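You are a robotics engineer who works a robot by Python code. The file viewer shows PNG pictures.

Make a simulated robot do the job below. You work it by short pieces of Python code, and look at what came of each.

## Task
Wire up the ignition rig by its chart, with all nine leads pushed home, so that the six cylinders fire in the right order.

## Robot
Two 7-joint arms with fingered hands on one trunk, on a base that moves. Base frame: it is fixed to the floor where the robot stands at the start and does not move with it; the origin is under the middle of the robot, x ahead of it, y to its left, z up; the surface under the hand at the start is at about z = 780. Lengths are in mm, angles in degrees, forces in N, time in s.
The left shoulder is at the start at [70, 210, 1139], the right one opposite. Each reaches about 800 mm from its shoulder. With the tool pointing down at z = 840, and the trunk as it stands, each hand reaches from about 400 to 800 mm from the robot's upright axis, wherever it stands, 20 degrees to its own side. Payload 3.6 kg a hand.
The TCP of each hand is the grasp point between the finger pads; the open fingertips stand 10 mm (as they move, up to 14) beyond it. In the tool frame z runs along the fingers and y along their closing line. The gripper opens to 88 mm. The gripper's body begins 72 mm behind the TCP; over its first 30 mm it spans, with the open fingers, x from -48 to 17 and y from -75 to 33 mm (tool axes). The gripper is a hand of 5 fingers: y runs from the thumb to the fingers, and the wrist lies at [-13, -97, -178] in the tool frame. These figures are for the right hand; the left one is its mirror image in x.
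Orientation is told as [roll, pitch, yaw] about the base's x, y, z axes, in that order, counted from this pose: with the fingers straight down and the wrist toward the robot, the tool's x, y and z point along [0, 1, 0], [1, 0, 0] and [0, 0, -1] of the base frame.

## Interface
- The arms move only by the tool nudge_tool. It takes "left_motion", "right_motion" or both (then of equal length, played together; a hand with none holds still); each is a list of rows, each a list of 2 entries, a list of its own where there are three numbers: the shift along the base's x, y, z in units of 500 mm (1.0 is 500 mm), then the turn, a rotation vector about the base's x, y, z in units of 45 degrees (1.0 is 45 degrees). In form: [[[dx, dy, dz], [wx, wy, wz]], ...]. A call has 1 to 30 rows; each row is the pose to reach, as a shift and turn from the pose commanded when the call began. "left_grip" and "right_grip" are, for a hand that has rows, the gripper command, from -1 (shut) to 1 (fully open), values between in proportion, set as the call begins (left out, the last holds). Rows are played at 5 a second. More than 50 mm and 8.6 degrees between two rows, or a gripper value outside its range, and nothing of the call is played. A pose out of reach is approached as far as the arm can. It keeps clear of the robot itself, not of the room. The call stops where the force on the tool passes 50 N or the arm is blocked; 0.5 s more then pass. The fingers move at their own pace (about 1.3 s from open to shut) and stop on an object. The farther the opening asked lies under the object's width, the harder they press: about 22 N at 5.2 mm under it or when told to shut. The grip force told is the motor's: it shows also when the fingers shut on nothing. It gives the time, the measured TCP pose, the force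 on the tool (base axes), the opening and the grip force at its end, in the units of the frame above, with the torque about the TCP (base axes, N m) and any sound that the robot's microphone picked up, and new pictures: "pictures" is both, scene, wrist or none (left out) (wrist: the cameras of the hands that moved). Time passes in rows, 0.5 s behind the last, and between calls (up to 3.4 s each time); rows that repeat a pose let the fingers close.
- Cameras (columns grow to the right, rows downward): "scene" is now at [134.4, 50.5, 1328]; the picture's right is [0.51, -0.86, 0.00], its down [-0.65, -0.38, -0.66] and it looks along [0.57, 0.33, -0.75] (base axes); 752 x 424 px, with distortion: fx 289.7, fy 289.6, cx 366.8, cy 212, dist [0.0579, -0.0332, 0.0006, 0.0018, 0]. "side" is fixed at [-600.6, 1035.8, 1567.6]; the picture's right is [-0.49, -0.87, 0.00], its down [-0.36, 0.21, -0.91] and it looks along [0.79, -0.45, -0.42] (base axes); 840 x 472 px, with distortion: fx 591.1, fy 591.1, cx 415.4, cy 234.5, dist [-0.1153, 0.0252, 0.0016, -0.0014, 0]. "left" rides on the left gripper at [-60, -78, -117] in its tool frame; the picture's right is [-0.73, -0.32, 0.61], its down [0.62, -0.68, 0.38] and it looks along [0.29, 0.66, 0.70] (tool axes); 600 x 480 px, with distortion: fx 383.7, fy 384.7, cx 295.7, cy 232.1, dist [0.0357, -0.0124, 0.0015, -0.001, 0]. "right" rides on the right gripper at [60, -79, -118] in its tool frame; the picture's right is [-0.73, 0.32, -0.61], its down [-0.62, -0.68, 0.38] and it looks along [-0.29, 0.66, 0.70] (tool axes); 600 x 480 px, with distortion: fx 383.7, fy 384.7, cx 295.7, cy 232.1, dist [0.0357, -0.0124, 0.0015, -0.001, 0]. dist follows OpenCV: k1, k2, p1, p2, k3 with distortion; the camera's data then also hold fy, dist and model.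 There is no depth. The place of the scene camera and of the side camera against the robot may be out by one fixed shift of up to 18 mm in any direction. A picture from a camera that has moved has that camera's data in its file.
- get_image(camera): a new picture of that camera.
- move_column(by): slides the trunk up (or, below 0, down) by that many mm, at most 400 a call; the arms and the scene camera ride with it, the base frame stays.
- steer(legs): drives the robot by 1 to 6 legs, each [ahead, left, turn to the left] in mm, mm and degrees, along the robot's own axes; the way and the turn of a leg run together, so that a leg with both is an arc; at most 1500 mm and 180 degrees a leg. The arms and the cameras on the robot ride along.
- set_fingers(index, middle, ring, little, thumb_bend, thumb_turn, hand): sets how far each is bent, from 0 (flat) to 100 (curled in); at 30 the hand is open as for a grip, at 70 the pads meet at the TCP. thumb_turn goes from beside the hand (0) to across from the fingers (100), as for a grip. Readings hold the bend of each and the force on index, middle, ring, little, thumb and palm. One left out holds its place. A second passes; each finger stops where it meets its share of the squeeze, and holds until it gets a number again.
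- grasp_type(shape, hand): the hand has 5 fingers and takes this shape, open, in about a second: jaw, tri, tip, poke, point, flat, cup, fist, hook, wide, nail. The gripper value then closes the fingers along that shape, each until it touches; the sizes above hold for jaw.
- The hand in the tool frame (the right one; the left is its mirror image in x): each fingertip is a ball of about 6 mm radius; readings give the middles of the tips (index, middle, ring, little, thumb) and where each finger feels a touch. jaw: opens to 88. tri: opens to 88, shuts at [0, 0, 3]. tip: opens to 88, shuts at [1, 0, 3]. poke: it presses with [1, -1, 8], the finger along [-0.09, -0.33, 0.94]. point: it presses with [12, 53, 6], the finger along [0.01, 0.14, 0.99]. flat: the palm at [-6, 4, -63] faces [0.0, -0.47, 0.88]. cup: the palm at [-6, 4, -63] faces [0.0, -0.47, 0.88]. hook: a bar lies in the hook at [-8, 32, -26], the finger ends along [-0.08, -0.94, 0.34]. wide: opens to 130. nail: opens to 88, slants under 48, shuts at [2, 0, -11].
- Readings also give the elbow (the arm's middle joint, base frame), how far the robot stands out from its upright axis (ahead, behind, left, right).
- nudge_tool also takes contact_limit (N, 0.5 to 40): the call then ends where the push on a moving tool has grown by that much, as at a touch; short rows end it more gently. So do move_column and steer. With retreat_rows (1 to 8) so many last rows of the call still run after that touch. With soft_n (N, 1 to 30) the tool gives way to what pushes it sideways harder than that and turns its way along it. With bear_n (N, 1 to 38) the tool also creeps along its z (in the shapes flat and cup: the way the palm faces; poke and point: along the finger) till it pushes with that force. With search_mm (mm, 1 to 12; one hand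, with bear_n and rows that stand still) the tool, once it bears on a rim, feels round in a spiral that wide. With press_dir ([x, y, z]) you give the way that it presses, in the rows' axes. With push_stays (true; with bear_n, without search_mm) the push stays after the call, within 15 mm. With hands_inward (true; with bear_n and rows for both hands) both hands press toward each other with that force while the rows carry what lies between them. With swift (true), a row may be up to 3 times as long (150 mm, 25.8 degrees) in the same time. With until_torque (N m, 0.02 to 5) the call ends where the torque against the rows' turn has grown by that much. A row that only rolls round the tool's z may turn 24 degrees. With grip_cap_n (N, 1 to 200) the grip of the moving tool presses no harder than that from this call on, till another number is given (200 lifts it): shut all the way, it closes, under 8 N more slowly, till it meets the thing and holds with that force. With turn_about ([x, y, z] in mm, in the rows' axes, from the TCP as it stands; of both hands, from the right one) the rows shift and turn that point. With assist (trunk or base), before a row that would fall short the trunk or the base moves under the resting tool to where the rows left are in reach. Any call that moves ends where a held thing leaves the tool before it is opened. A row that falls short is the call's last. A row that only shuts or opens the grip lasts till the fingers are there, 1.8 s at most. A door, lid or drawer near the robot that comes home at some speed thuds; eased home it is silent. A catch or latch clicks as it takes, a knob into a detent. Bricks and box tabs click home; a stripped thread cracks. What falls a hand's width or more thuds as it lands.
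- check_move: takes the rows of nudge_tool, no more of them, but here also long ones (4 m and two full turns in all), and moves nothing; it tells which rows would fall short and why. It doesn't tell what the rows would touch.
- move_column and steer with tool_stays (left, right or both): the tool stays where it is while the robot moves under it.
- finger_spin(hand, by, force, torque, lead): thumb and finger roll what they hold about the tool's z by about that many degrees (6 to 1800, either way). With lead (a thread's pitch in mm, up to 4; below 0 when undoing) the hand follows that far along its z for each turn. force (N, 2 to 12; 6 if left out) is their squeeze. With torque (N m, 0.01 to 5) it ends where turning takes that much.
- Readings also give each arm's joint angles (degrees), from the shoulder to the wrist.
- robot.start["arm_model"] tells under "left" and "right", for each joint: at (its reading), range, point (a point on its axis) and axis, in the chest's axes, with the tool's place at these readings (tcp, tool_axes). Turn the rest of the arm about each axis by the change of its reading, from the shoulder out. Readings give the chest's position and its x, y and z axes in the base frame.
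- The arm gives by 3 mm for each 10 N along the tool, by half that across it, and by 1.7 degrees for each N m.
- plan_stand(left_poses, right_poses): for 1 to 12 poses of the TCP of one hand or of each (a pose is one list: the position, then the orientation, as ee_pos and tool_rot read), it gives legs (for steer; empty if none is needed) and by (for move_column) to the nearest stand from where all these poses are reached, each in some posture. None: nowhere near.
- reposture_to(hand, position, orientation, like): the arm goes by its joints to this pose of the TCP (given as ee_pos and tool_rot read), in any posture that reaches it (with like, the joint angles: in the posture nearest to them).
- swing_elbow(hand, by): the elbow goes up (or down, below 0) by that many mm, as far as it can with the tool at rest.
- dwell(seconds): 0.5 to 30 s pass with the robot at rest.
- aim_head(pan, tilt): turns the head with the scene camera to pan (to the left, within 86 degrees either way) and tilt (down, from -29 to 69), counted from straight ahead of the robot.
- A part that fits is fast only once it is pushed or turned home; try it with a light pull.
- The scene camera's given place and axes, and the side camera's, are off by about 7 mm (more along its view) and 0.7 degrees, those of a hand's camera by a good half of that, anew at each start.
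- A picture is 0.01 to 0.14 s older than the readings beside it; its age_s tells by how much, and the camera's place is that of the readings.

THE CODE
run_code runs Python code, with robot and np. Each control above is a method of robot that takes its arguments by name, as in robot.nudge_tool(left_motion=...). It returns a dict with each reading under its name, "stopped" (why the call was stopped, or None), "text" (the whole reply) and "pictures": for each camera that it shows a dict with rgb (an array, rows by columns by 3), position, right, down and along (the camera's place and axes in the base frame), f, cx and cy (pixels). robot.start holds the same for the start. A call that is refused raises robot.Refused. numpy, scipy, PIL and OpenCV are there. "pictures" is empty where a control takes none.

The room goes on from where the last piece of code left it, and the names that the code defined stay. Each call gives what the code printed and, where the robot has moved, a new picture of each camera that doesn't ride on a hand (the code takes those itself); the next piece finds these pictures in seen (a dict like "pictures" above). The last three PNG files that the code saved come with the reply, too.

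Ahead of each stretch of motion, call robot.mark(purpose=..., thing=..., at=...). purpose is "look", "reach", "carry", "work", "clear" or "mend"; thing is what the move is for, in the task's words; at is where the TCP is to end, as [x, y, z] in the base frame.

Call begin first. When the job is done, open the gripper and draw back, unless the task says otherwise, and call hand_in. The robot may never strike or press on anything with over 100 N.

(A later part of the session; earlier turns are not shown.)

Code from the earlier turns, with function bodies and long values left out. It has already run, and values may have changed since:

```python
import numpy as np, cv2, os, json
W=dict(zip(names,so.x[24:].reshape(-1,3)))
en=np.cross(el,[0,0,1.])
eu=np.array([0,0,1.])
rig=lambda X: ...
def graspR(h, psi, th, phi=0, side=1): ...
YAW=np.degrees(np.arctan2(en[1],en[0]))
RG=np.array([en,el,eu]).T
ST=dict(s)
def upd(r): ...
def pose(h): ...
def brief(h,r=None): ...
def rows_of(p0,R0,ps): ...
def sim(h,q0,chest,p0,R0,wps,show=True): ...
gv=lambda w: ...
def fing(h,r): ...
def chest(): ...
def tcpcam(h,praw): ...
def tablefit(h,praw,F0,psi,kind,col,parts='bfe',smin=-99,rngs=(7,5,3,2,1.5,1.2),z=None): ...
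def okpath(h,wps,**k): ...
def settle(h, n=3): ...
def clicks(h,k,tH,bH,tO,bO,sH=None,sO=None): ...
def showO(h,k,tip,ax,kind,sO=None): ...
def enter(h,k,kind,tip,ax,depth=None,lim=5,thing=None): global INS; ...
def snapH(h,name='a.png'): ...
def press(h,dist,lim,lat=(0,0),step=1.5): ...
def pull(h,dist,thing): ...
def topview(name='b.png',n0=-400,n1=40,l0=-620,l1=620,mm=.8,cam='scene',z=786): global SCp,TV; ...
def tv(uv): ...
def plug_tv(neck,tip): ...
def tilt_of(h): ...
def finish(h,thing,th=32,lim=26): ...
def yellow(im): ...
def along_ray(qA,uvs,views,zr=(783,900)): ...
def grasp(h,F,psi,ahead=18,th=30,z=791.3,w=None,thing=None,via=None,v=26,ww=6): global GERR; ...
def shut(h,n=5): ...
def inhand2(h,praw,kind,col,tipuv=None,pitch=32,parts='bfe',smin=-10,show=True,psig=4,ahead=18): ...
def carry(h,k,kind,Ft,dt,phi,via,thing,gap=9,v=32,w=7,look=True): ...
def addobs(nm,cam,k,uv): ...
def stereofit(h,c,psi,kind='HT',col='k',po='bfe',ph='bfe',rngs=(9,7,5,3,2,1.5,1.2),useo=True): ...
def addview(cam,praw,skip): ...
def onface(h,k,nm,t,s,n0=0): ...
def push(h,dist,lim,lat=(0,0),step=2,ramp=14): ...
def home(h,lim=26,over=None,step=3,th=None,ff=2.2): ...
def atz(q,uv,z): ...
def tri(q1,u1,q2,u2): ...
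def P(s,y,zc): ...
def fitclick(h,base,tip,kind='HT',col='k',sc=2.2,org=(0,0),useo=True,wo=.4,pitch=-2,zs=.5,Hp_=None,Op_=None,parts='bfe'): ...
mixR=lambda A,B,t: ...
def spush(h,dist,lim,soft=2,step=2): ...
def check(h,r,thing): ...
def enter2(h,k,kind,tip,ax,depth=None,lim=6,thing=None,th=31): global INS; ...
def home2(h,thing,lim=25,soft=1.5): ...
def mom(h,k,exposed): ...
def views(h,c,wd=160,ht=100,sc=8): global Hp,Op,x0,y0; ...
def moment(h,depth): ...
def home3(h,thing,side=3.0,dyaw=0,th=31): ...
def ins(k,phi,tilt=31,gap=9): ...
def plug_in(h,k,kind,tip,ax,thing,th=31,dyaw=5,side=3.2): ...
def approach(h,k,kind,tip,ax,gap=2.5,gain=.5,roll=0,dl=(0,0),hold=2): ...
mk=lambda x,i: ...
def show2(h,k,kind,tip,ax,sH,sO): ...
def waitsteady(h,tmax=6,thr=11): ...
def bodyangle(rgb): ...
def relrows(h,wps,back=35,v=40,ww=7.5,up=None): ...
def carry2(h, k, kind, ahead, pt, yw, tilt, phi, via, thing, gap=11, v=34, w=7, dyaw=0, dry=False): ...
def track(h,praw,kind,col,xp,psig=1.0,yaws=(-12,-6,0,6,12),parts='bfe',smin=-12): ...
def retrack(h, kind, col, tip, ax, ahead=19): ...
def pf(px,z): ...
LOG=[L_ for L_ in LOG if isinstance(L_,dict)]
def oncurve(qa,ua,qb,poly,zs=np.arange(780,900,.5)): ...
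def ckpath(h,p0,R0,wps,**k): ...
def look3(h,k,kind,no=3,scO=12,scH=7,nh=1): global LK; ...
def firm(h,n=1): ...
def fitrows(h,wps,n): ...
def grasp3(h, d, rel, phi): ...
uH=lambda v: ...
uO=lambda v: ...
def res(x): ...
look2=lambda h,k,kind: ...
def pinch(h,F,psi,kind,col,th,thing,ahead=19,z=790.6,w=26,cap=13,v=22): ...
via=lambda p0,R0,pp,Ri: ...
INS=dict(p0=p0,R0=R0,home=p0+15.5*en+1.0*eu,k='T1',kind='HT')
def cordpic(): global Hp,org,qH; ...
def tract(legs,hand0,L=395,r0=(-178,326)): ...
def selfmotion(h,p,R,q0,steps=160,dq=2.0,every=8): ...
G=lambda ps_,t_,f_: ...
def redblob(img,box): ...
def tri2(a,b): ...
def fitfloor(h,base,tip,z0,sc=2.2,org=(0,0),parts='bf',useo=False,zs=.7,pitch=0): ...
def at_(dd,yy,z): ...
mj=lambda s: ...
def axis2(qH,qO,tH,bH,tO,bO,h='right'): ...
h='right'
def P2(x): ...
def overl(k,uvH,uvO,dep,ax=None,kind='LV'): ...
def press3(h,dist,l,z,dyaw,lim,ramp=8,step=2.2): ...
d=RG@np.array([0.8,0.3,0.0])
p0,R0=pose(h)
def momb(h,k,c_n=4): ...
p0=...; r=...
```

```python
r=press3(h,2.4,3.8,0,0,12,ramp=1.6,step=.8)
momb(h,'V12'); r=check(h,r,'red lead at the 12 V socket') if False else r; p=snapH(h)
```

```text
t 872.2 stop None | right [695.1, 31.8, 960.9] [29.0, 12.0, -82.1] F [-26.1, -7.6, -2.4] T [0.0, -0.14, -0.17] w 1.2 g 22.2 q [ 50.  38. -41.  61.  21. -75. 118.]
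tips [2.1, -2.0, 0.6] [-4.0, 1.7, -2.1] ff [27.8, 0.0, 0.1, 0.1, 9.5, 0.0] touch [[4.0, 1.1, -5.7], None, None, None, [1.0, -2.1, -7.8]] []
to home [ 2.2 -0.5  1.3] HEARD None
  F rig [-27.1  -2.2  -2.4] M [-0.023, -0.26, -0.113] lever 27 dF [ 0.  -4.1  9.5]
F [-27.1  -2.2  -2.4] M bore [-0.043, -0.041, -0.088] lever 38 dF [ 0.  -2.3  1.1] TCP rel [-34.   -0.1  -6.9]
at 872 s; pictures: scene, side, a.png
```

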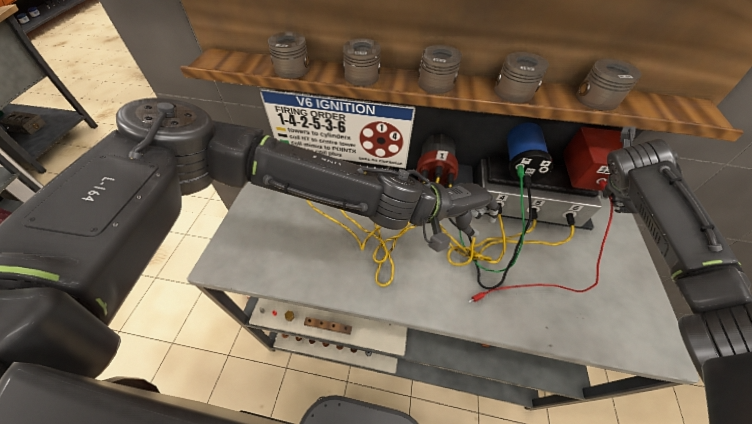

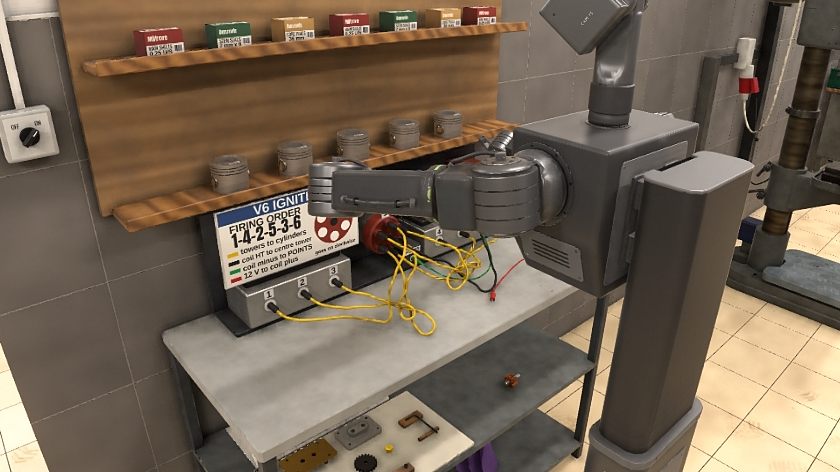

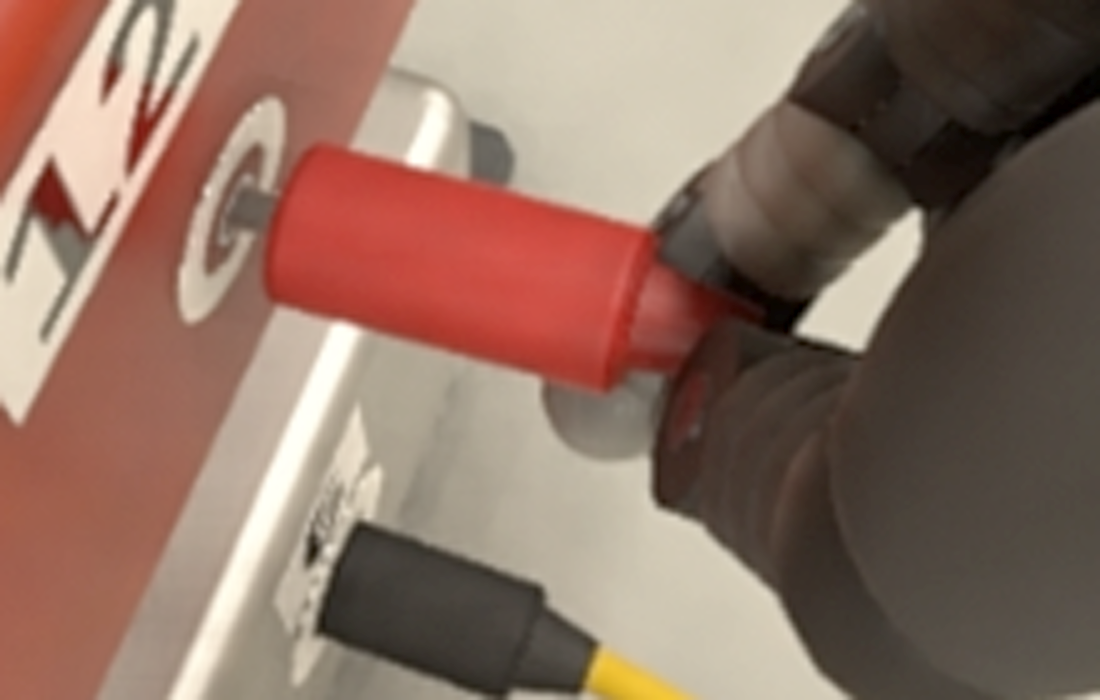

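```python
p0,R0=pose(h); d=RG@np.array([-0.8,3.2,-1.6])
r=upd(robot.nudge_tool(right_motion=rows_of(p0,R0,[(p0+d*f,R0) for f in (.25,.5,.75,1,1)]))); brief(h); fing(h,r)
momb(h,'V12'); p=snapH(h)
```

```text
t 873.4 stop None | right [694.6, 34.8, 960.2] [29.0, 12.1, -82.0] F [-21.6, -9.9, 0.2] T [0.13, -0.1, -0.15] w 1.2 g 21.2 q [ 50.  38. -41.  61.  21. -75. 118.]
tips [2.1, -2.0, 0.6] [-4.4, 3.8, -2.8] ff [24.4, 0.0, 0.0, 0.0, 8.0, 0.1] touch [[4.6, 2.8, -5.8], None, None, None, [0.0, 0.0, -10.8]] []
F [-23.1  -5.4   0.2] M bore [0.067, 0.06, 0.122] lever 38 dF [ 0.   3.2 -1.6] TCP rel [-33.9   3.   -7.6]
at 873 s; pictures: scene, side, a.png
```

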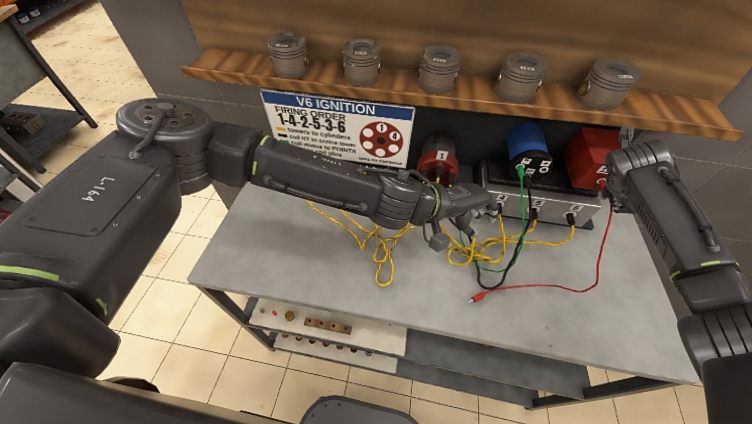

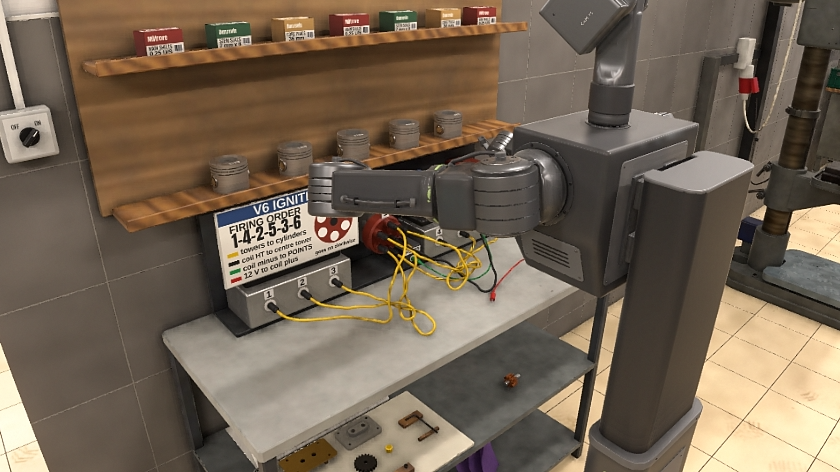

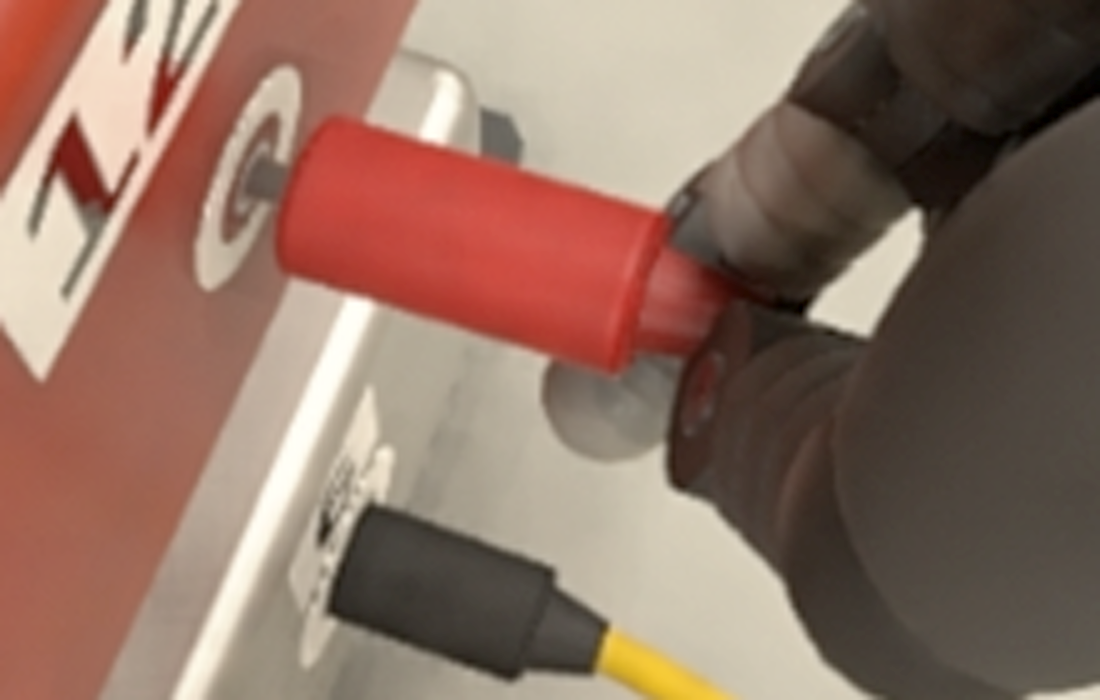

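```python
p0,R0=pose(h)
robot.mark(purpose='mend',thing='red plug at the 12 V socket: ease off and grip its body anew',at=(W['V12']+RG@np.array([-26.7,-.5,.8])).tolist())
wp=[(-6,-2.5,0),(-11,-4.5,1),(-12.5,-6,3),(-11,-7,6),(-6,-7.2,7.2),(-2.2,-7.2,7.2),(-1.4,-7.2,7.2),(-1.4,-7.2,7.2)]
r=upd(robot.nudge_tool(right_motion=rows_of(p0,R0,[(p0+RG@np.array(w_,float),R0) for w_ in wp]),right_grip=gv(18))); brief(h); fing(h,r)
Hp,Op=look3(h,'V12','LV',no=4,nh=3,scO=12,scH=7); overl('V12',None,None,8)
```

```text
t 875.1 stop None | right [702.0, 33.2, 969.9] [29.3, 12.1, -81.5] F [-1.0, -0.7, 0.5] T [0.0, 0.02, -0.02] w 15.9 g 0.0 q [ 51.  39. -40.  61.  22. -76. 116.]
tips [-0.7, 14.8, 3.6] [0.1, -15.8, 3.8] ff [0.0, 0.0, 0.1, 0.1, 0.0, 0.0] touch None []
tip rel socket [-26.5 -13.9  -4.4]
tip rel socket [-24.1  15.9   2.2]
H shift [0. 0. 0.]
O shift [0. 0. 0.]
at 875 s; pictures: scene, side, H.png, O.png
```

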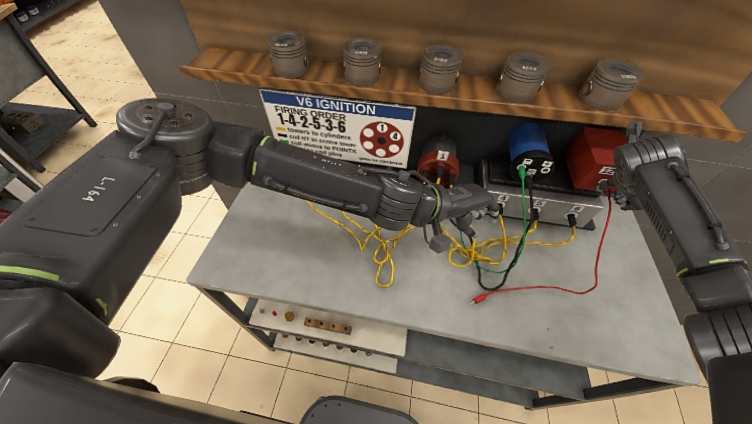

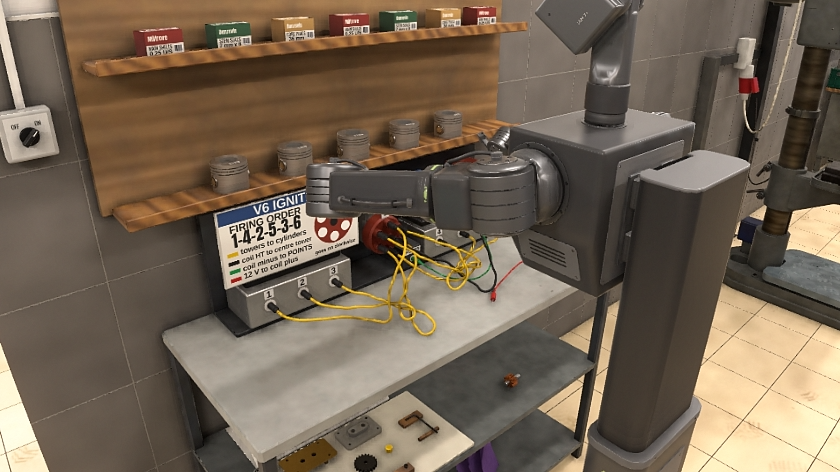

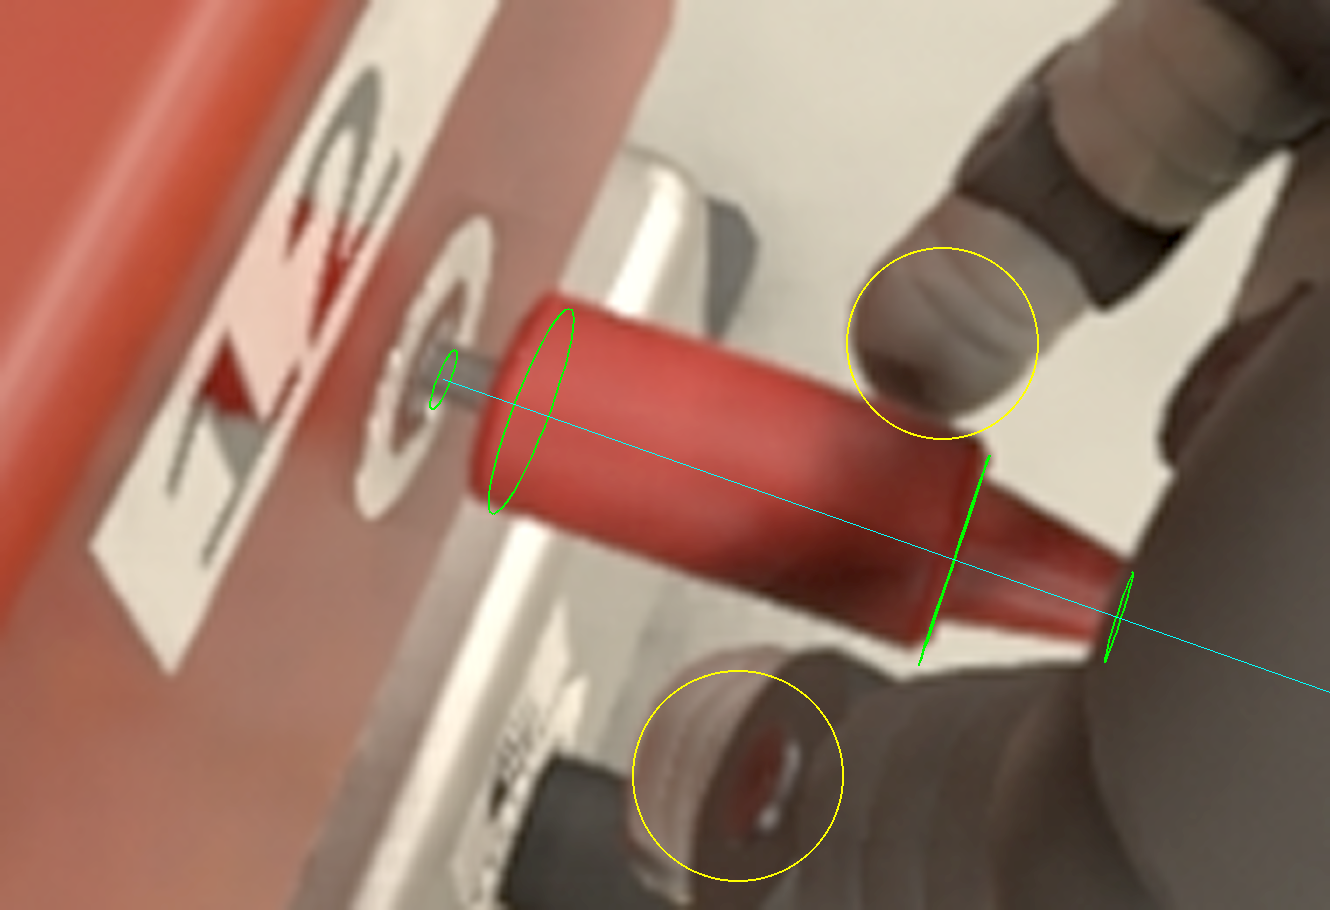

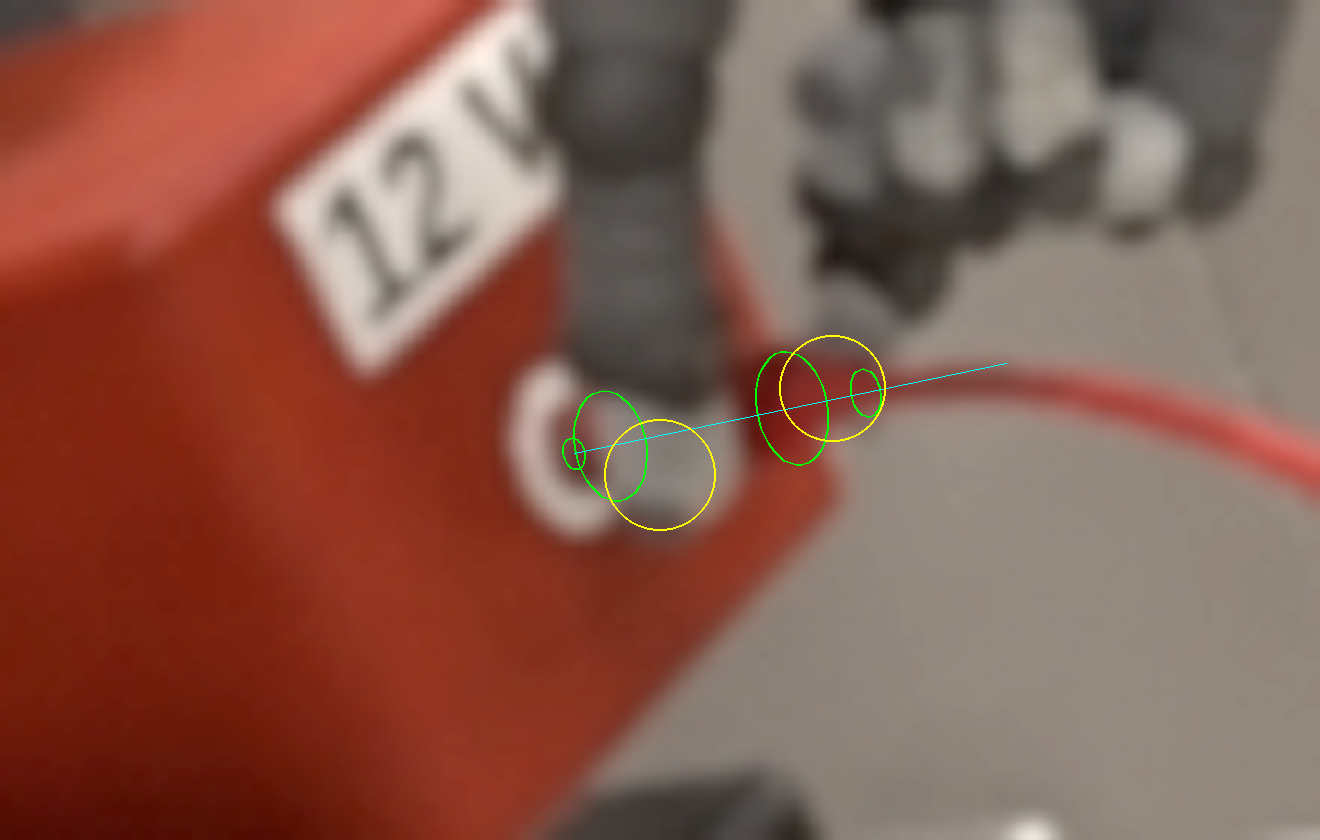

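```python
p0,R0=pose(h); d=RG@np.array([0.8,-1.0,-0.6])
robot.mark(purpose='reach',thing='red plug at the 12 V socket',at=(p0+d).tolist())
r=upd(robot.nudge_tool(right_motion=rows_of(p0,R0,[(p0+d,R0)]*4),right_grip=-1,grip_cap_n=200)); brief(h); fing(h,r)
INS['home']=pose(h)[0]+5.5*en
Hp,Op=look3(h,'V12','LV',no=4,nh=3,scO=12,scH=7); overl('V12',None,None,8); momb(h,'V12'); print(RG.T@ST['right_mean force'])
```

```text
t 876.4 stop None | right [702.7, 31.5, 967.1] [29.3, 12.1, -81.5] F [-0.9, 2.4, 0.1] T [0.0, 0.0, 0.01] w 4.3 g 22.0 q [ 51.  38. -40.  60.  22. -75. 116.]
tips [1.1, 5.9, 3.4] [-0.1, -9.1, 2.0] ff [19.7, 0.0, 0.0, 0.0, 20.1, 0.0] touch [[0.6, 4.9, 2.1], None, None, None, [0.0, -6.0, 0.5]] []
tip rel socket [-24.3  -7.3  -4.3]
tip rel socket [-25.2   7.3  -0.6]
H shift [0. 0. 0.]
O shift [0. 0. 0.]
F [-0.4  2.5  0.1] M bore [0.002, 0.003, -0.068] lever 31 dF [ 0.  -2.2 -0.1] TCP rel [-26.6  -1.9  -0.7]
[-0.1  1.3  0.2]
at 876 s; pictures: scene, side, H.png, O.png
```

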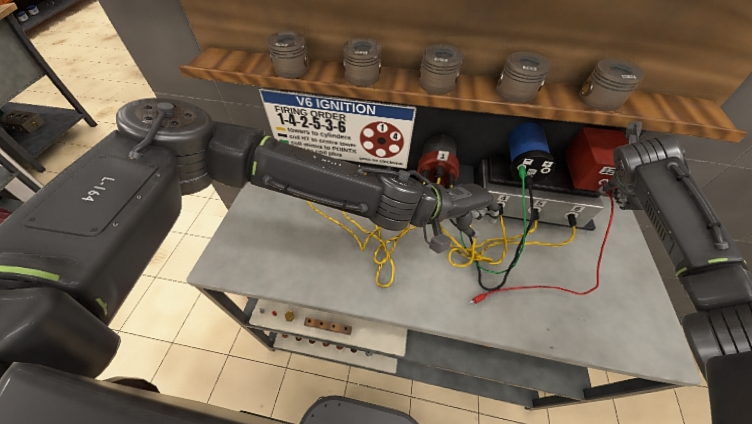

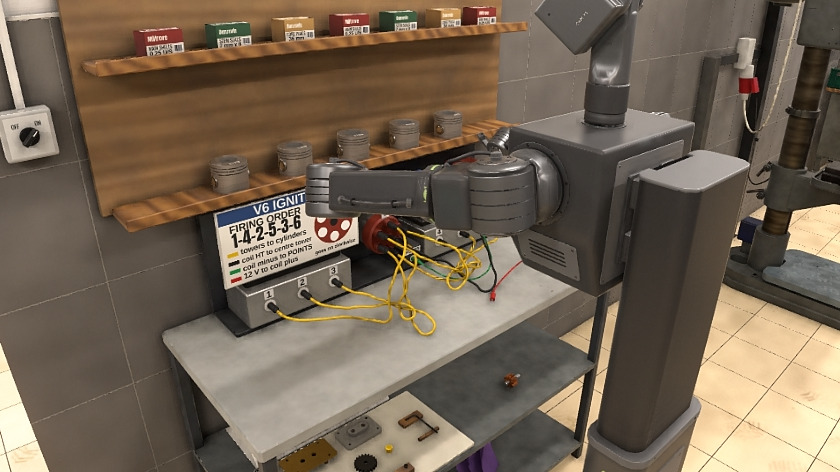

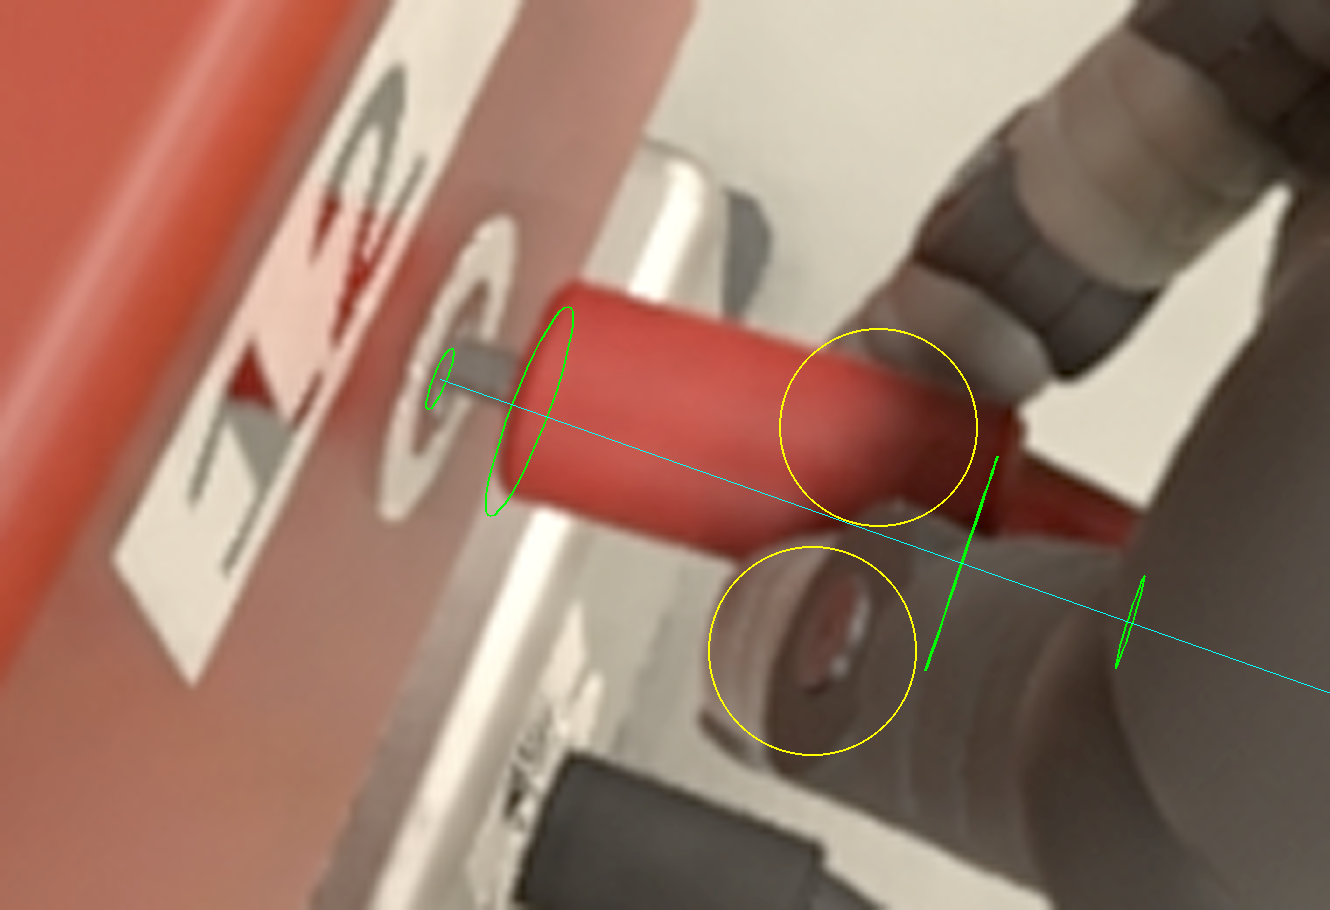

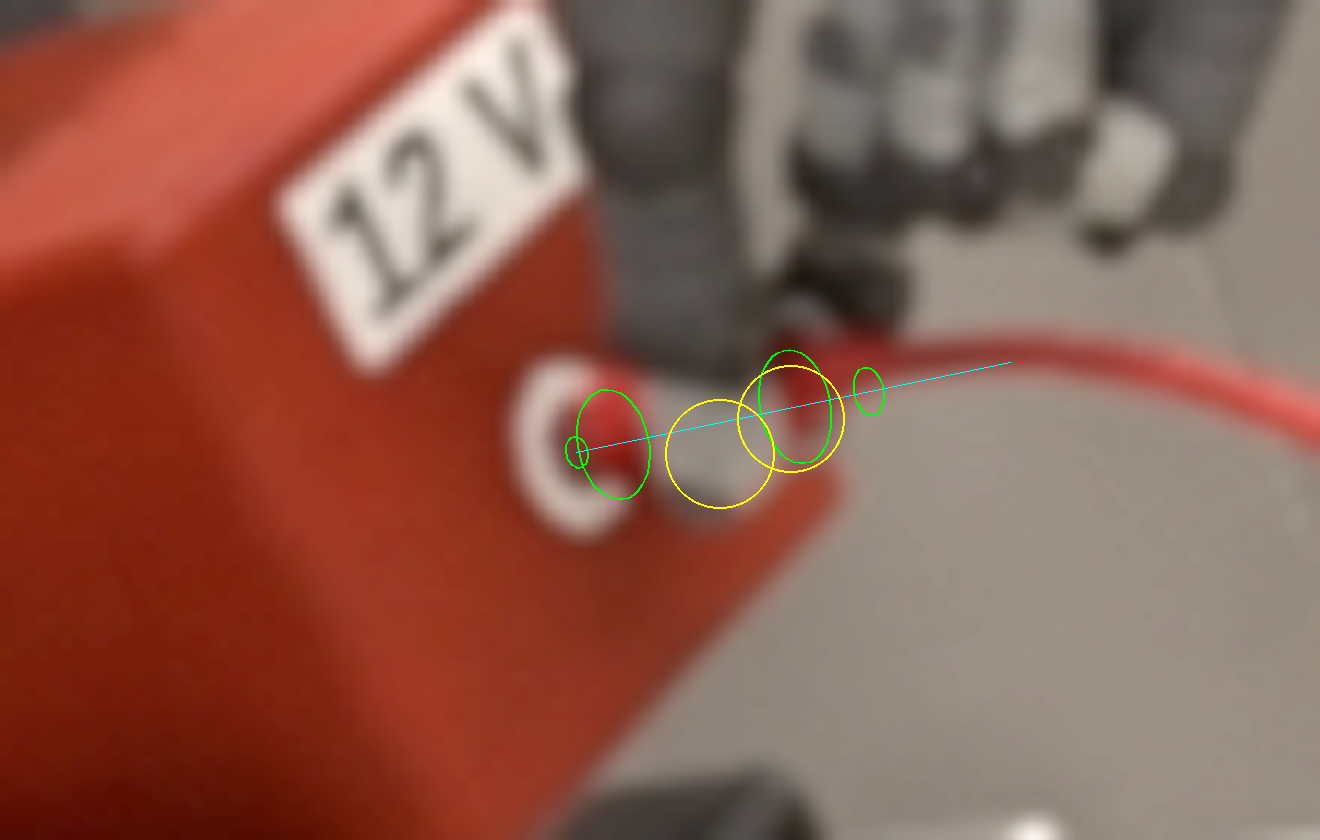

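```python
p0,R0=pose(h); robot.mark(purpose='work',thing='red lead home in the 12 V socket',at=INS['home'].tolist())
wp=[(0,1.6,-.9),(0.3,2.8,-1.6),(1.6,3.1,-1.7),(2.8,3.4,-1.8),(2.8,3.4,-1.8),(2.8,3.4,-1.8)]
r=upd(robot.nudge_tool(right_motion=rows_of(p0,R0,[(p0+RG@np.array(w_,float),R0) for w_ in wp]))); brief(h); fing(h,r)
Hp,Op=look3(h,'V12','LV',no=4,nh=3,scO=12,scH=7); overl('V12',None,None,8); momb(h,'V12'); print(RG.T@ST['right_mean force'])
```

```text
t 877.8 stop None | right [704.3, 34.9, 966.3] [29.2, 12.1, -81.8] F [-4.6, -1.9, 0.6] T [0.01, 0.01, -0.08] w 4.3 g 21.9 q [ 52.  38. -40.  60.  21. -75. 116.]
tips [1.4, 7.9, 3.2] [0.1, -8.9, 2.5] ff [20.7, 0.0, 0.0, 0.1, 19.3, 0.0] touch [[0.5, 6.2, 1.9], None, None, None, [-0.6, -5.2, 1.5]] []
tip rel socket [-22.   -6.3  -5.2]
tip rel socket [-22.5  10.2  -1.7]
H shift [0. 0. 0.]
O shift [0. 0. 0.]
F [-4.9 -0.9  0.6] M bore [0.011, 0.032, -0.048] lever 28 dF [ 0.  -1.7 -1.1] TCP rel [-24.4   1.1  -1.5]
[-4.  -0.9  0. ]
at 878 s; pictures: scene, side, H.png, O.png
```

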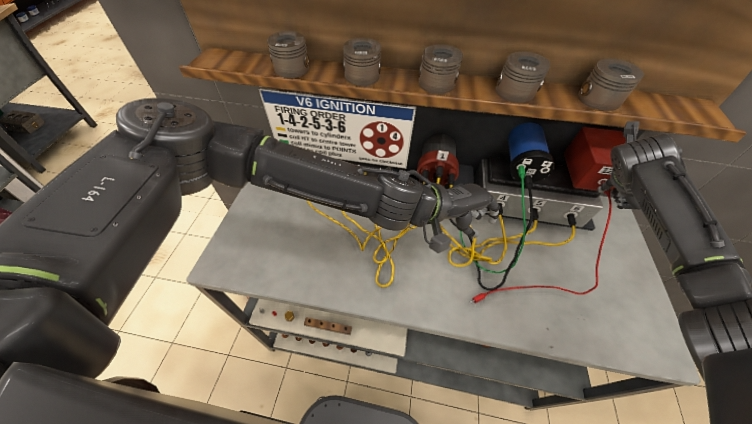

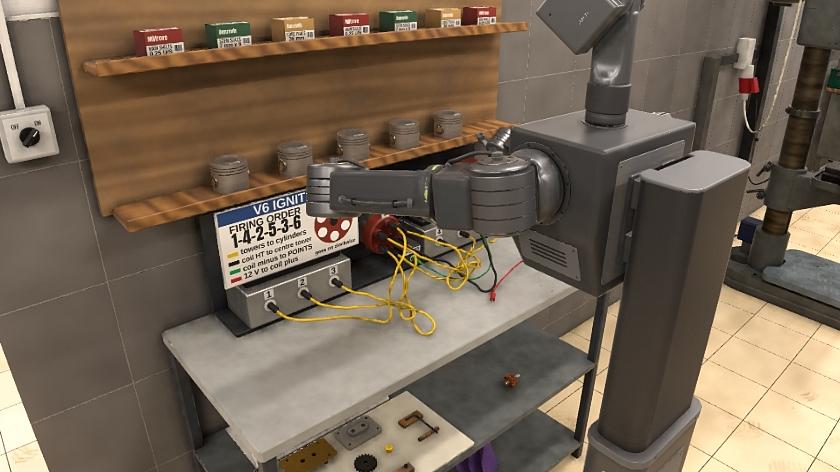

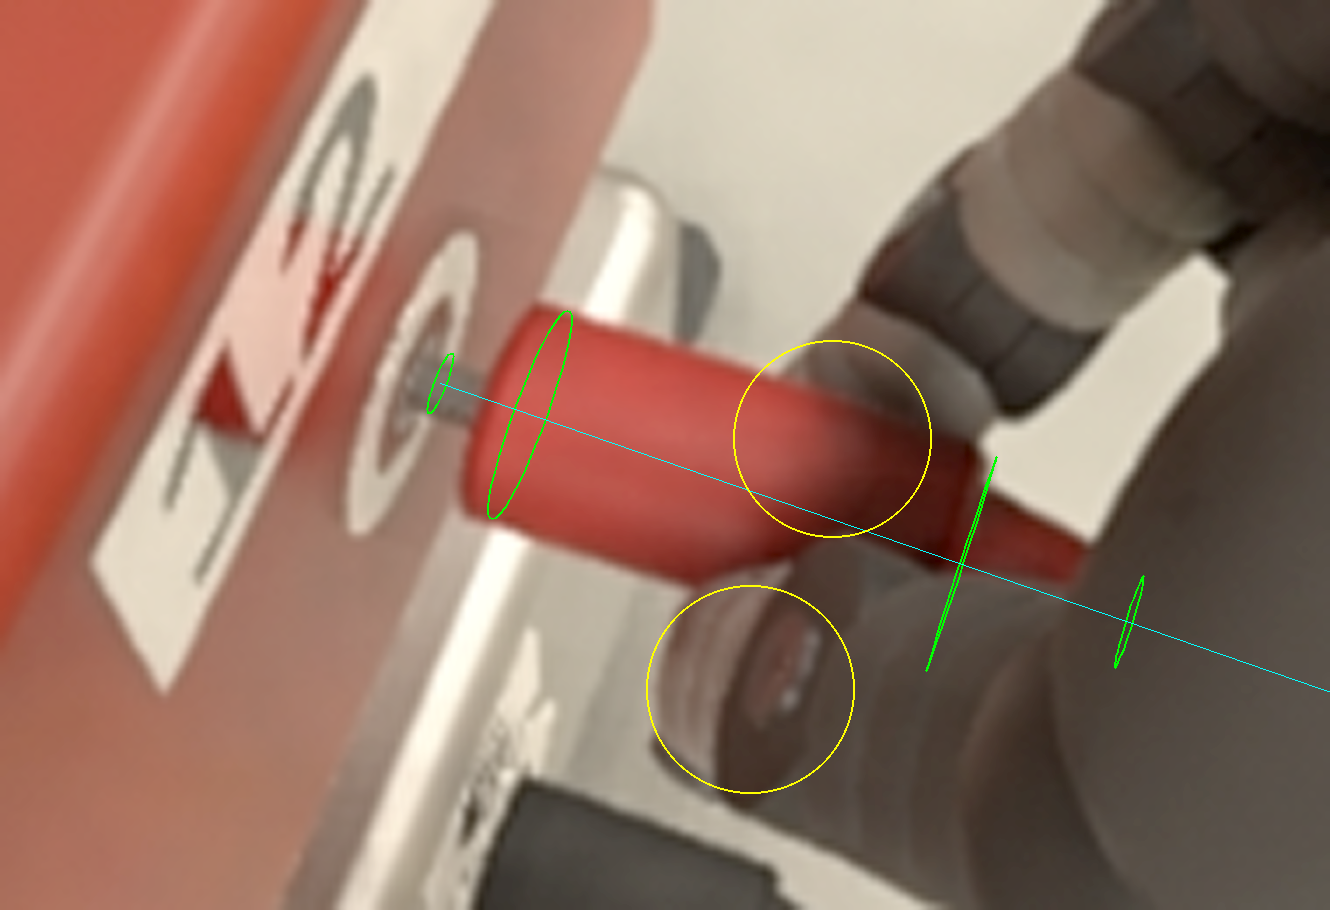

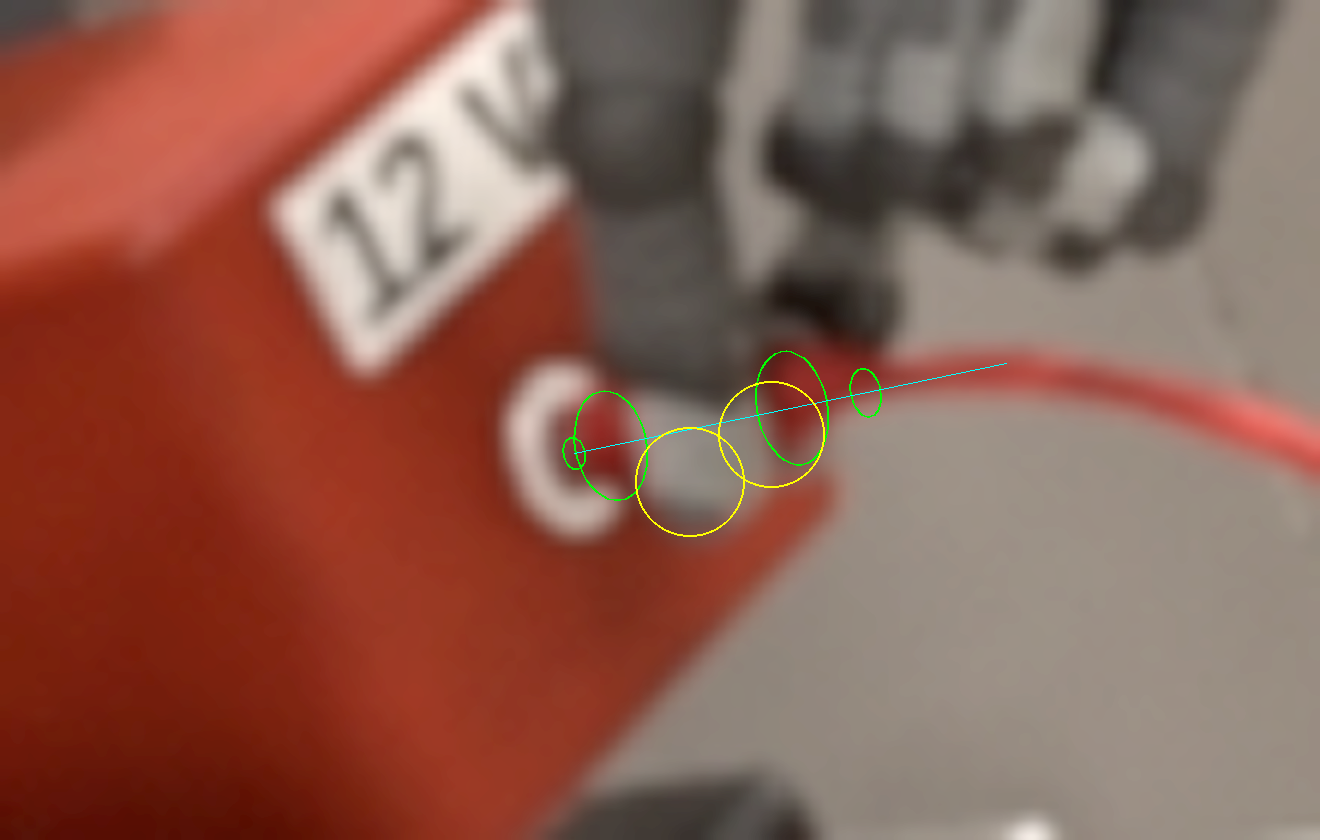

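```python
INS['home']=pose(h)[0]+5.5*en
r=press3(h,11,3.3,-0.8,2.5,21,ramp=7,step=2.2); momb(h,'V12')
r=check(h,r,'red lead at the 12 V socket')
```

```text
t 879.3 stop None | right [711.2, 39.7, 962.0] [28.4, 12.1, -84.3] F [-13.0, -2.6, -4.2] T [0.11, -0.02, -0.1] w 4.2 g 22.2 q [ 54.  34. -41.  54.  19. -75. 117.]
tips [1.5, 5.4, 3.2] [-3.7, -2.9, -0.1] ff [20.1, 0.0, 0.0, 0.0, 16.7, 0.0] touch [[1.0, 7.2, -3.1], None, None, None, [-1.3, -0.2, -5.1]] []
to home [-2.2 -3.3  4.3] HEARD None
  F rig [-13.3   0.1  -4.2] M [0.092, -0.136, -0.065] lever 25 dF [ 0.  -2.6  5.4]
F [-13.3   0.1  -4.2] M bore [0.085, -0.051, -0.042] lever 21 dF [ 0.  -2.1  2.5] TCP rel [-16.6   4.4  -5.8]
at 879 s; pictures: scene, side, a.png
```

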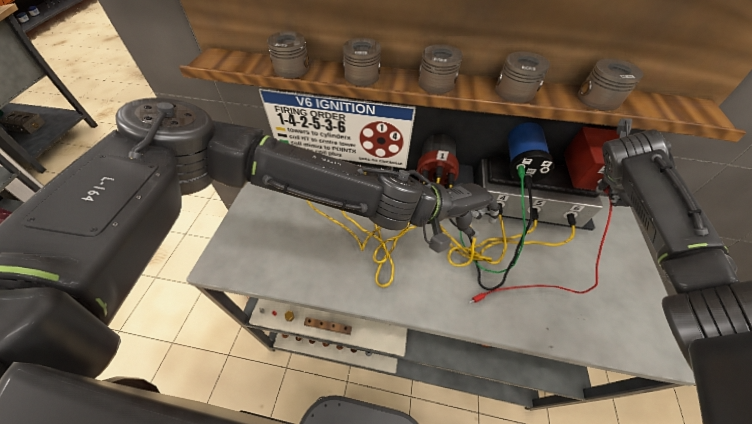

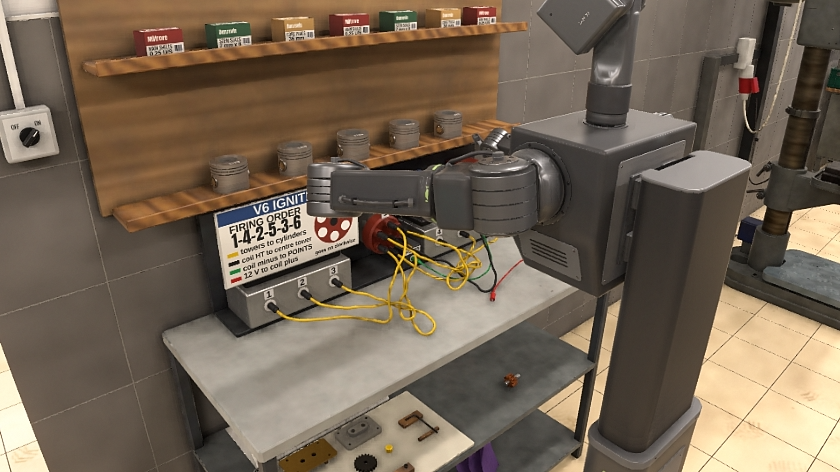

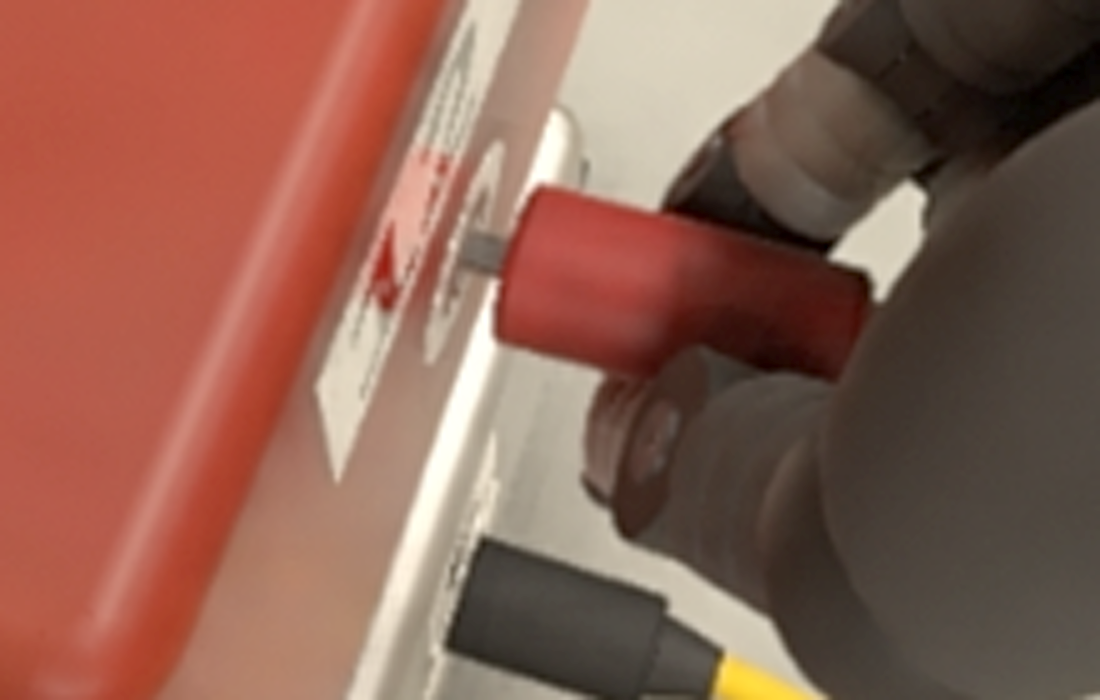

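```python
p0,R0=pose(h); m=np.array([.5,0,2.6])
for th in (55,62,70):
    for phi in (12,30,50):
        R1=graspR(h,YAW,th,phi); p1=W['V12']-22*en-1*eu-R1@m
        print(th,phi,'wrist',rig(p1+R1@np.array([-13,-97,-178.])),'cam',rig(p1+R1@np.array([60,-79,-118.])))
        try: sim(h,ST[h+'_joint angles'],chest(),p0,R0,[(p1,R1),(p1+16*en,R1)])
        except Exception as e: print(e)
```

```text
55 12 wrist [-177.6 -284.2 1077.5] cam [ -86.6 -307.1 1098.6]
[ -24.3 -360.1  967.9] err 0.0 worst 0.0 margin 25 [ 29.  18.   4.  74. -13. -56. 111.] elbow [ 234. -310. -241.]
[  -8.3 -360.1  967.9] err 0.0 worst 0.0 margin 29 [ 33.  13.  11.  68. -18. -52. 105.] elbow [ 254. -285. -235.]
55 30 wrist [-177.6 -322.1 1095.4] cam [ -86.6 -350.4 1108.4]
[ -24.3 -360.4  967.7] err 0.0 worst 0.0 margin 21 [ 31.  26.  -0.  71.  10. -60. 115.] elbow [ 234. -347. -222.]
[  -8.3 -360.4  967.7] err 0.0 worst 0.0 margin 23 [ 35.  21.   6.  66.   6. -58. 109.] elbow [ 254. -324. -219.]
55 50 wrist [-177.6 -368.4 1100.6] cam [ -86.6 -399.4 1103.1]
[ -24.3 -360.7  967.5] err 0.0 worst 0.0 margin 25 [ 34.  38. -12.  65.  41. -56. 122.] elbow [ 231. -395. -187.]
[  -8.3 -360.7  967.5] err 0.0 worst 0.0 margin 25 [ 38.  34. -10.  59.  39. -56. 118.] elbow [ 250. -380. -184.]
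62 12 wrist [-187.7 -280.1 1058.2] cam [-100.5 -305.3 1090. ]
[ -24.5 -360.   967.6] err 0.0 worst 0.0 margin 33 [ 27.  10.  15.  75. -21. -46. 108.] elbow [ 231. -272. -255.]
[  -8.5 -360.   967.6] err 0.0 worst 0.0 margin 30 [ 31.   7.  18.  69. -23. -43. 105.] elbow [ 250. -260. -245.]
62 30 wrist [-187.7 -312.3 1078.4] cam [-100.5 -346.  1100.8]
[ -24.5 -360.3  967.5] err 0.0 worst 0.0 margin 27 [ 29.  16.  13.  74.  -0. -54. 110.] elbow [ 234. -301. -244.]
[  -8.5 -360.3  967.5] err 0.0 worst 0.0 margin 29 [ 33.  12.  18.  69.  -4. -52. 106.] elbow [ 254. -284. -235.]
62 50 wrist [-187.7 -353.3 1088. ] cam [-100.5 -392.7 1097.5]
[ -24.5 -360.5  967.3] err 0.0 worst 0.0 margin 23 [ 30.  24.   8.  69.  24. -58. 117.] elbow [ 233. -342. -226.]
[  -8.5 -360.5  967.3] err 0.0 worst 0.0 margin 24 [ 34.  21.  12.  63.  20. -57. 113.] elbow [ 253. -328. -218.]
70 12 wrist [-196.3 -275.2 1035. ] cam [-114.9 -302.8 1078.3]
[ -24.5 -360.   967.2] err 0.0 worst 0.0 margin 27 [ 26.   4.  22.  74. -26. -35. 109.] elbow [ 229. -244. -261.]
[  -8.5 -360.   967.2] err 0.0 worst 0.0 margin 26 [ 30.   3.  24.  69. -29. -32. 108.] elbow [ 246. -239. -250.]
70 30 wrist [-196.3 -300.4 1057.8] cam [-114.9 -340.  1090.4]
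[ -24.5 -360.1  967.2] err 0.0 worst 0.0 margin 30 [ 28.   7.  23.  75.  -8. -46. 108.] elbow [ 235. -259. -255.]
[  -8.5 -360.1  967.2] err 0.0 worst 0.0 margin 29 [ 32.   6.  25.  70. -10. -43. 106.] elbow [ 252. -254. -244.]
70 50 wrist [-196.3 -335.1 1072.7] cam [-114.9 -383.5 1089.8]
[ -24.5 -360.2  967.1] err 0.0 worst 0.0 margin 26 [ 30.  10.  25.  72.  10. -55. 111.] elbow [ 243. -279. -245.]
[  -8.5 -360.2  967.1] err 0.0 worst 0.0 margin 28 [ 34.   9.  27.  67.   7. -53. 108.] elbow [ 260. -274. -233.]
at 879 s; pictures: none, as the robot has not moved
```

```python
p0,R0=pose(h); pc=p0+RG@np.array([4.5,1.4,2.6]); m=np.array([.5,0,2.6])
R1=graspR(h,YAW,62,12); c1=W['V12']-21*en-1.0*eu; p1=c1-R1@m
c0=W['V12']+RG@np.array([-21,1.5,-4.0])
ps=[(c0+3*en-R0@m,R0),(c0-R0@m,R0)]
for f in (.12,.32,.54,.76,.93,1,1):
    R=mixR(R0,R1,f); ps.append((c0+(c1-c0)*min(1,f*1.5)-R@m,R))
rows=rows_of(pc,R0,ps); print(robot.check_move(right_motion=rows)['text'][:300])
robot.mark(purpose='mend',thing='red plug at the 12 V socket: grip it along its axis',at=p1.tolist())
r=upd(robot.nudge_tool(right_motion=rows,right_grip=gv(20))); brief(h); fing(h,r)
Hp,Op=look3(h,'V12','LV',no=4,nh=3,scO=12,scH=7); overl('V12',None,None,8)
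```

```text
every row is in reach
right fingertips at the last pose, as now bent (base frame): [[709.0, 28.0, 967.0], [659.0, 21.0, 985.0], [647.0, 23.0, 976.0], [638.0, 24.0, 970.0], [702.0, 36.0, 967.0]]
t 881.6 stop None | right [704.3, 33.0, 969.1] [62.2, 11.8, -78.1] F [-1.0, 0.5, 0.6] T [0.0, 0.0, 0.04] w 21.1 g 0.0 q [ 33.  43. -36.  75.  -4. -54. 152.]
tips [0.0, 16.4, 2.6] [0.1, -16.9, 2.6] ff [0.0, 0.0, 0.0, 0.1, 0.1, 0.0] touch None []
tip rel socket [-22.3 -16.5  -3.2]
tip rel socket [-22.5  16.    3.6]
H shift [0. 0. 0.]
O shift [0. 0. 0.]
at 882 s; pictures: scene, side, H.png, O.png
```

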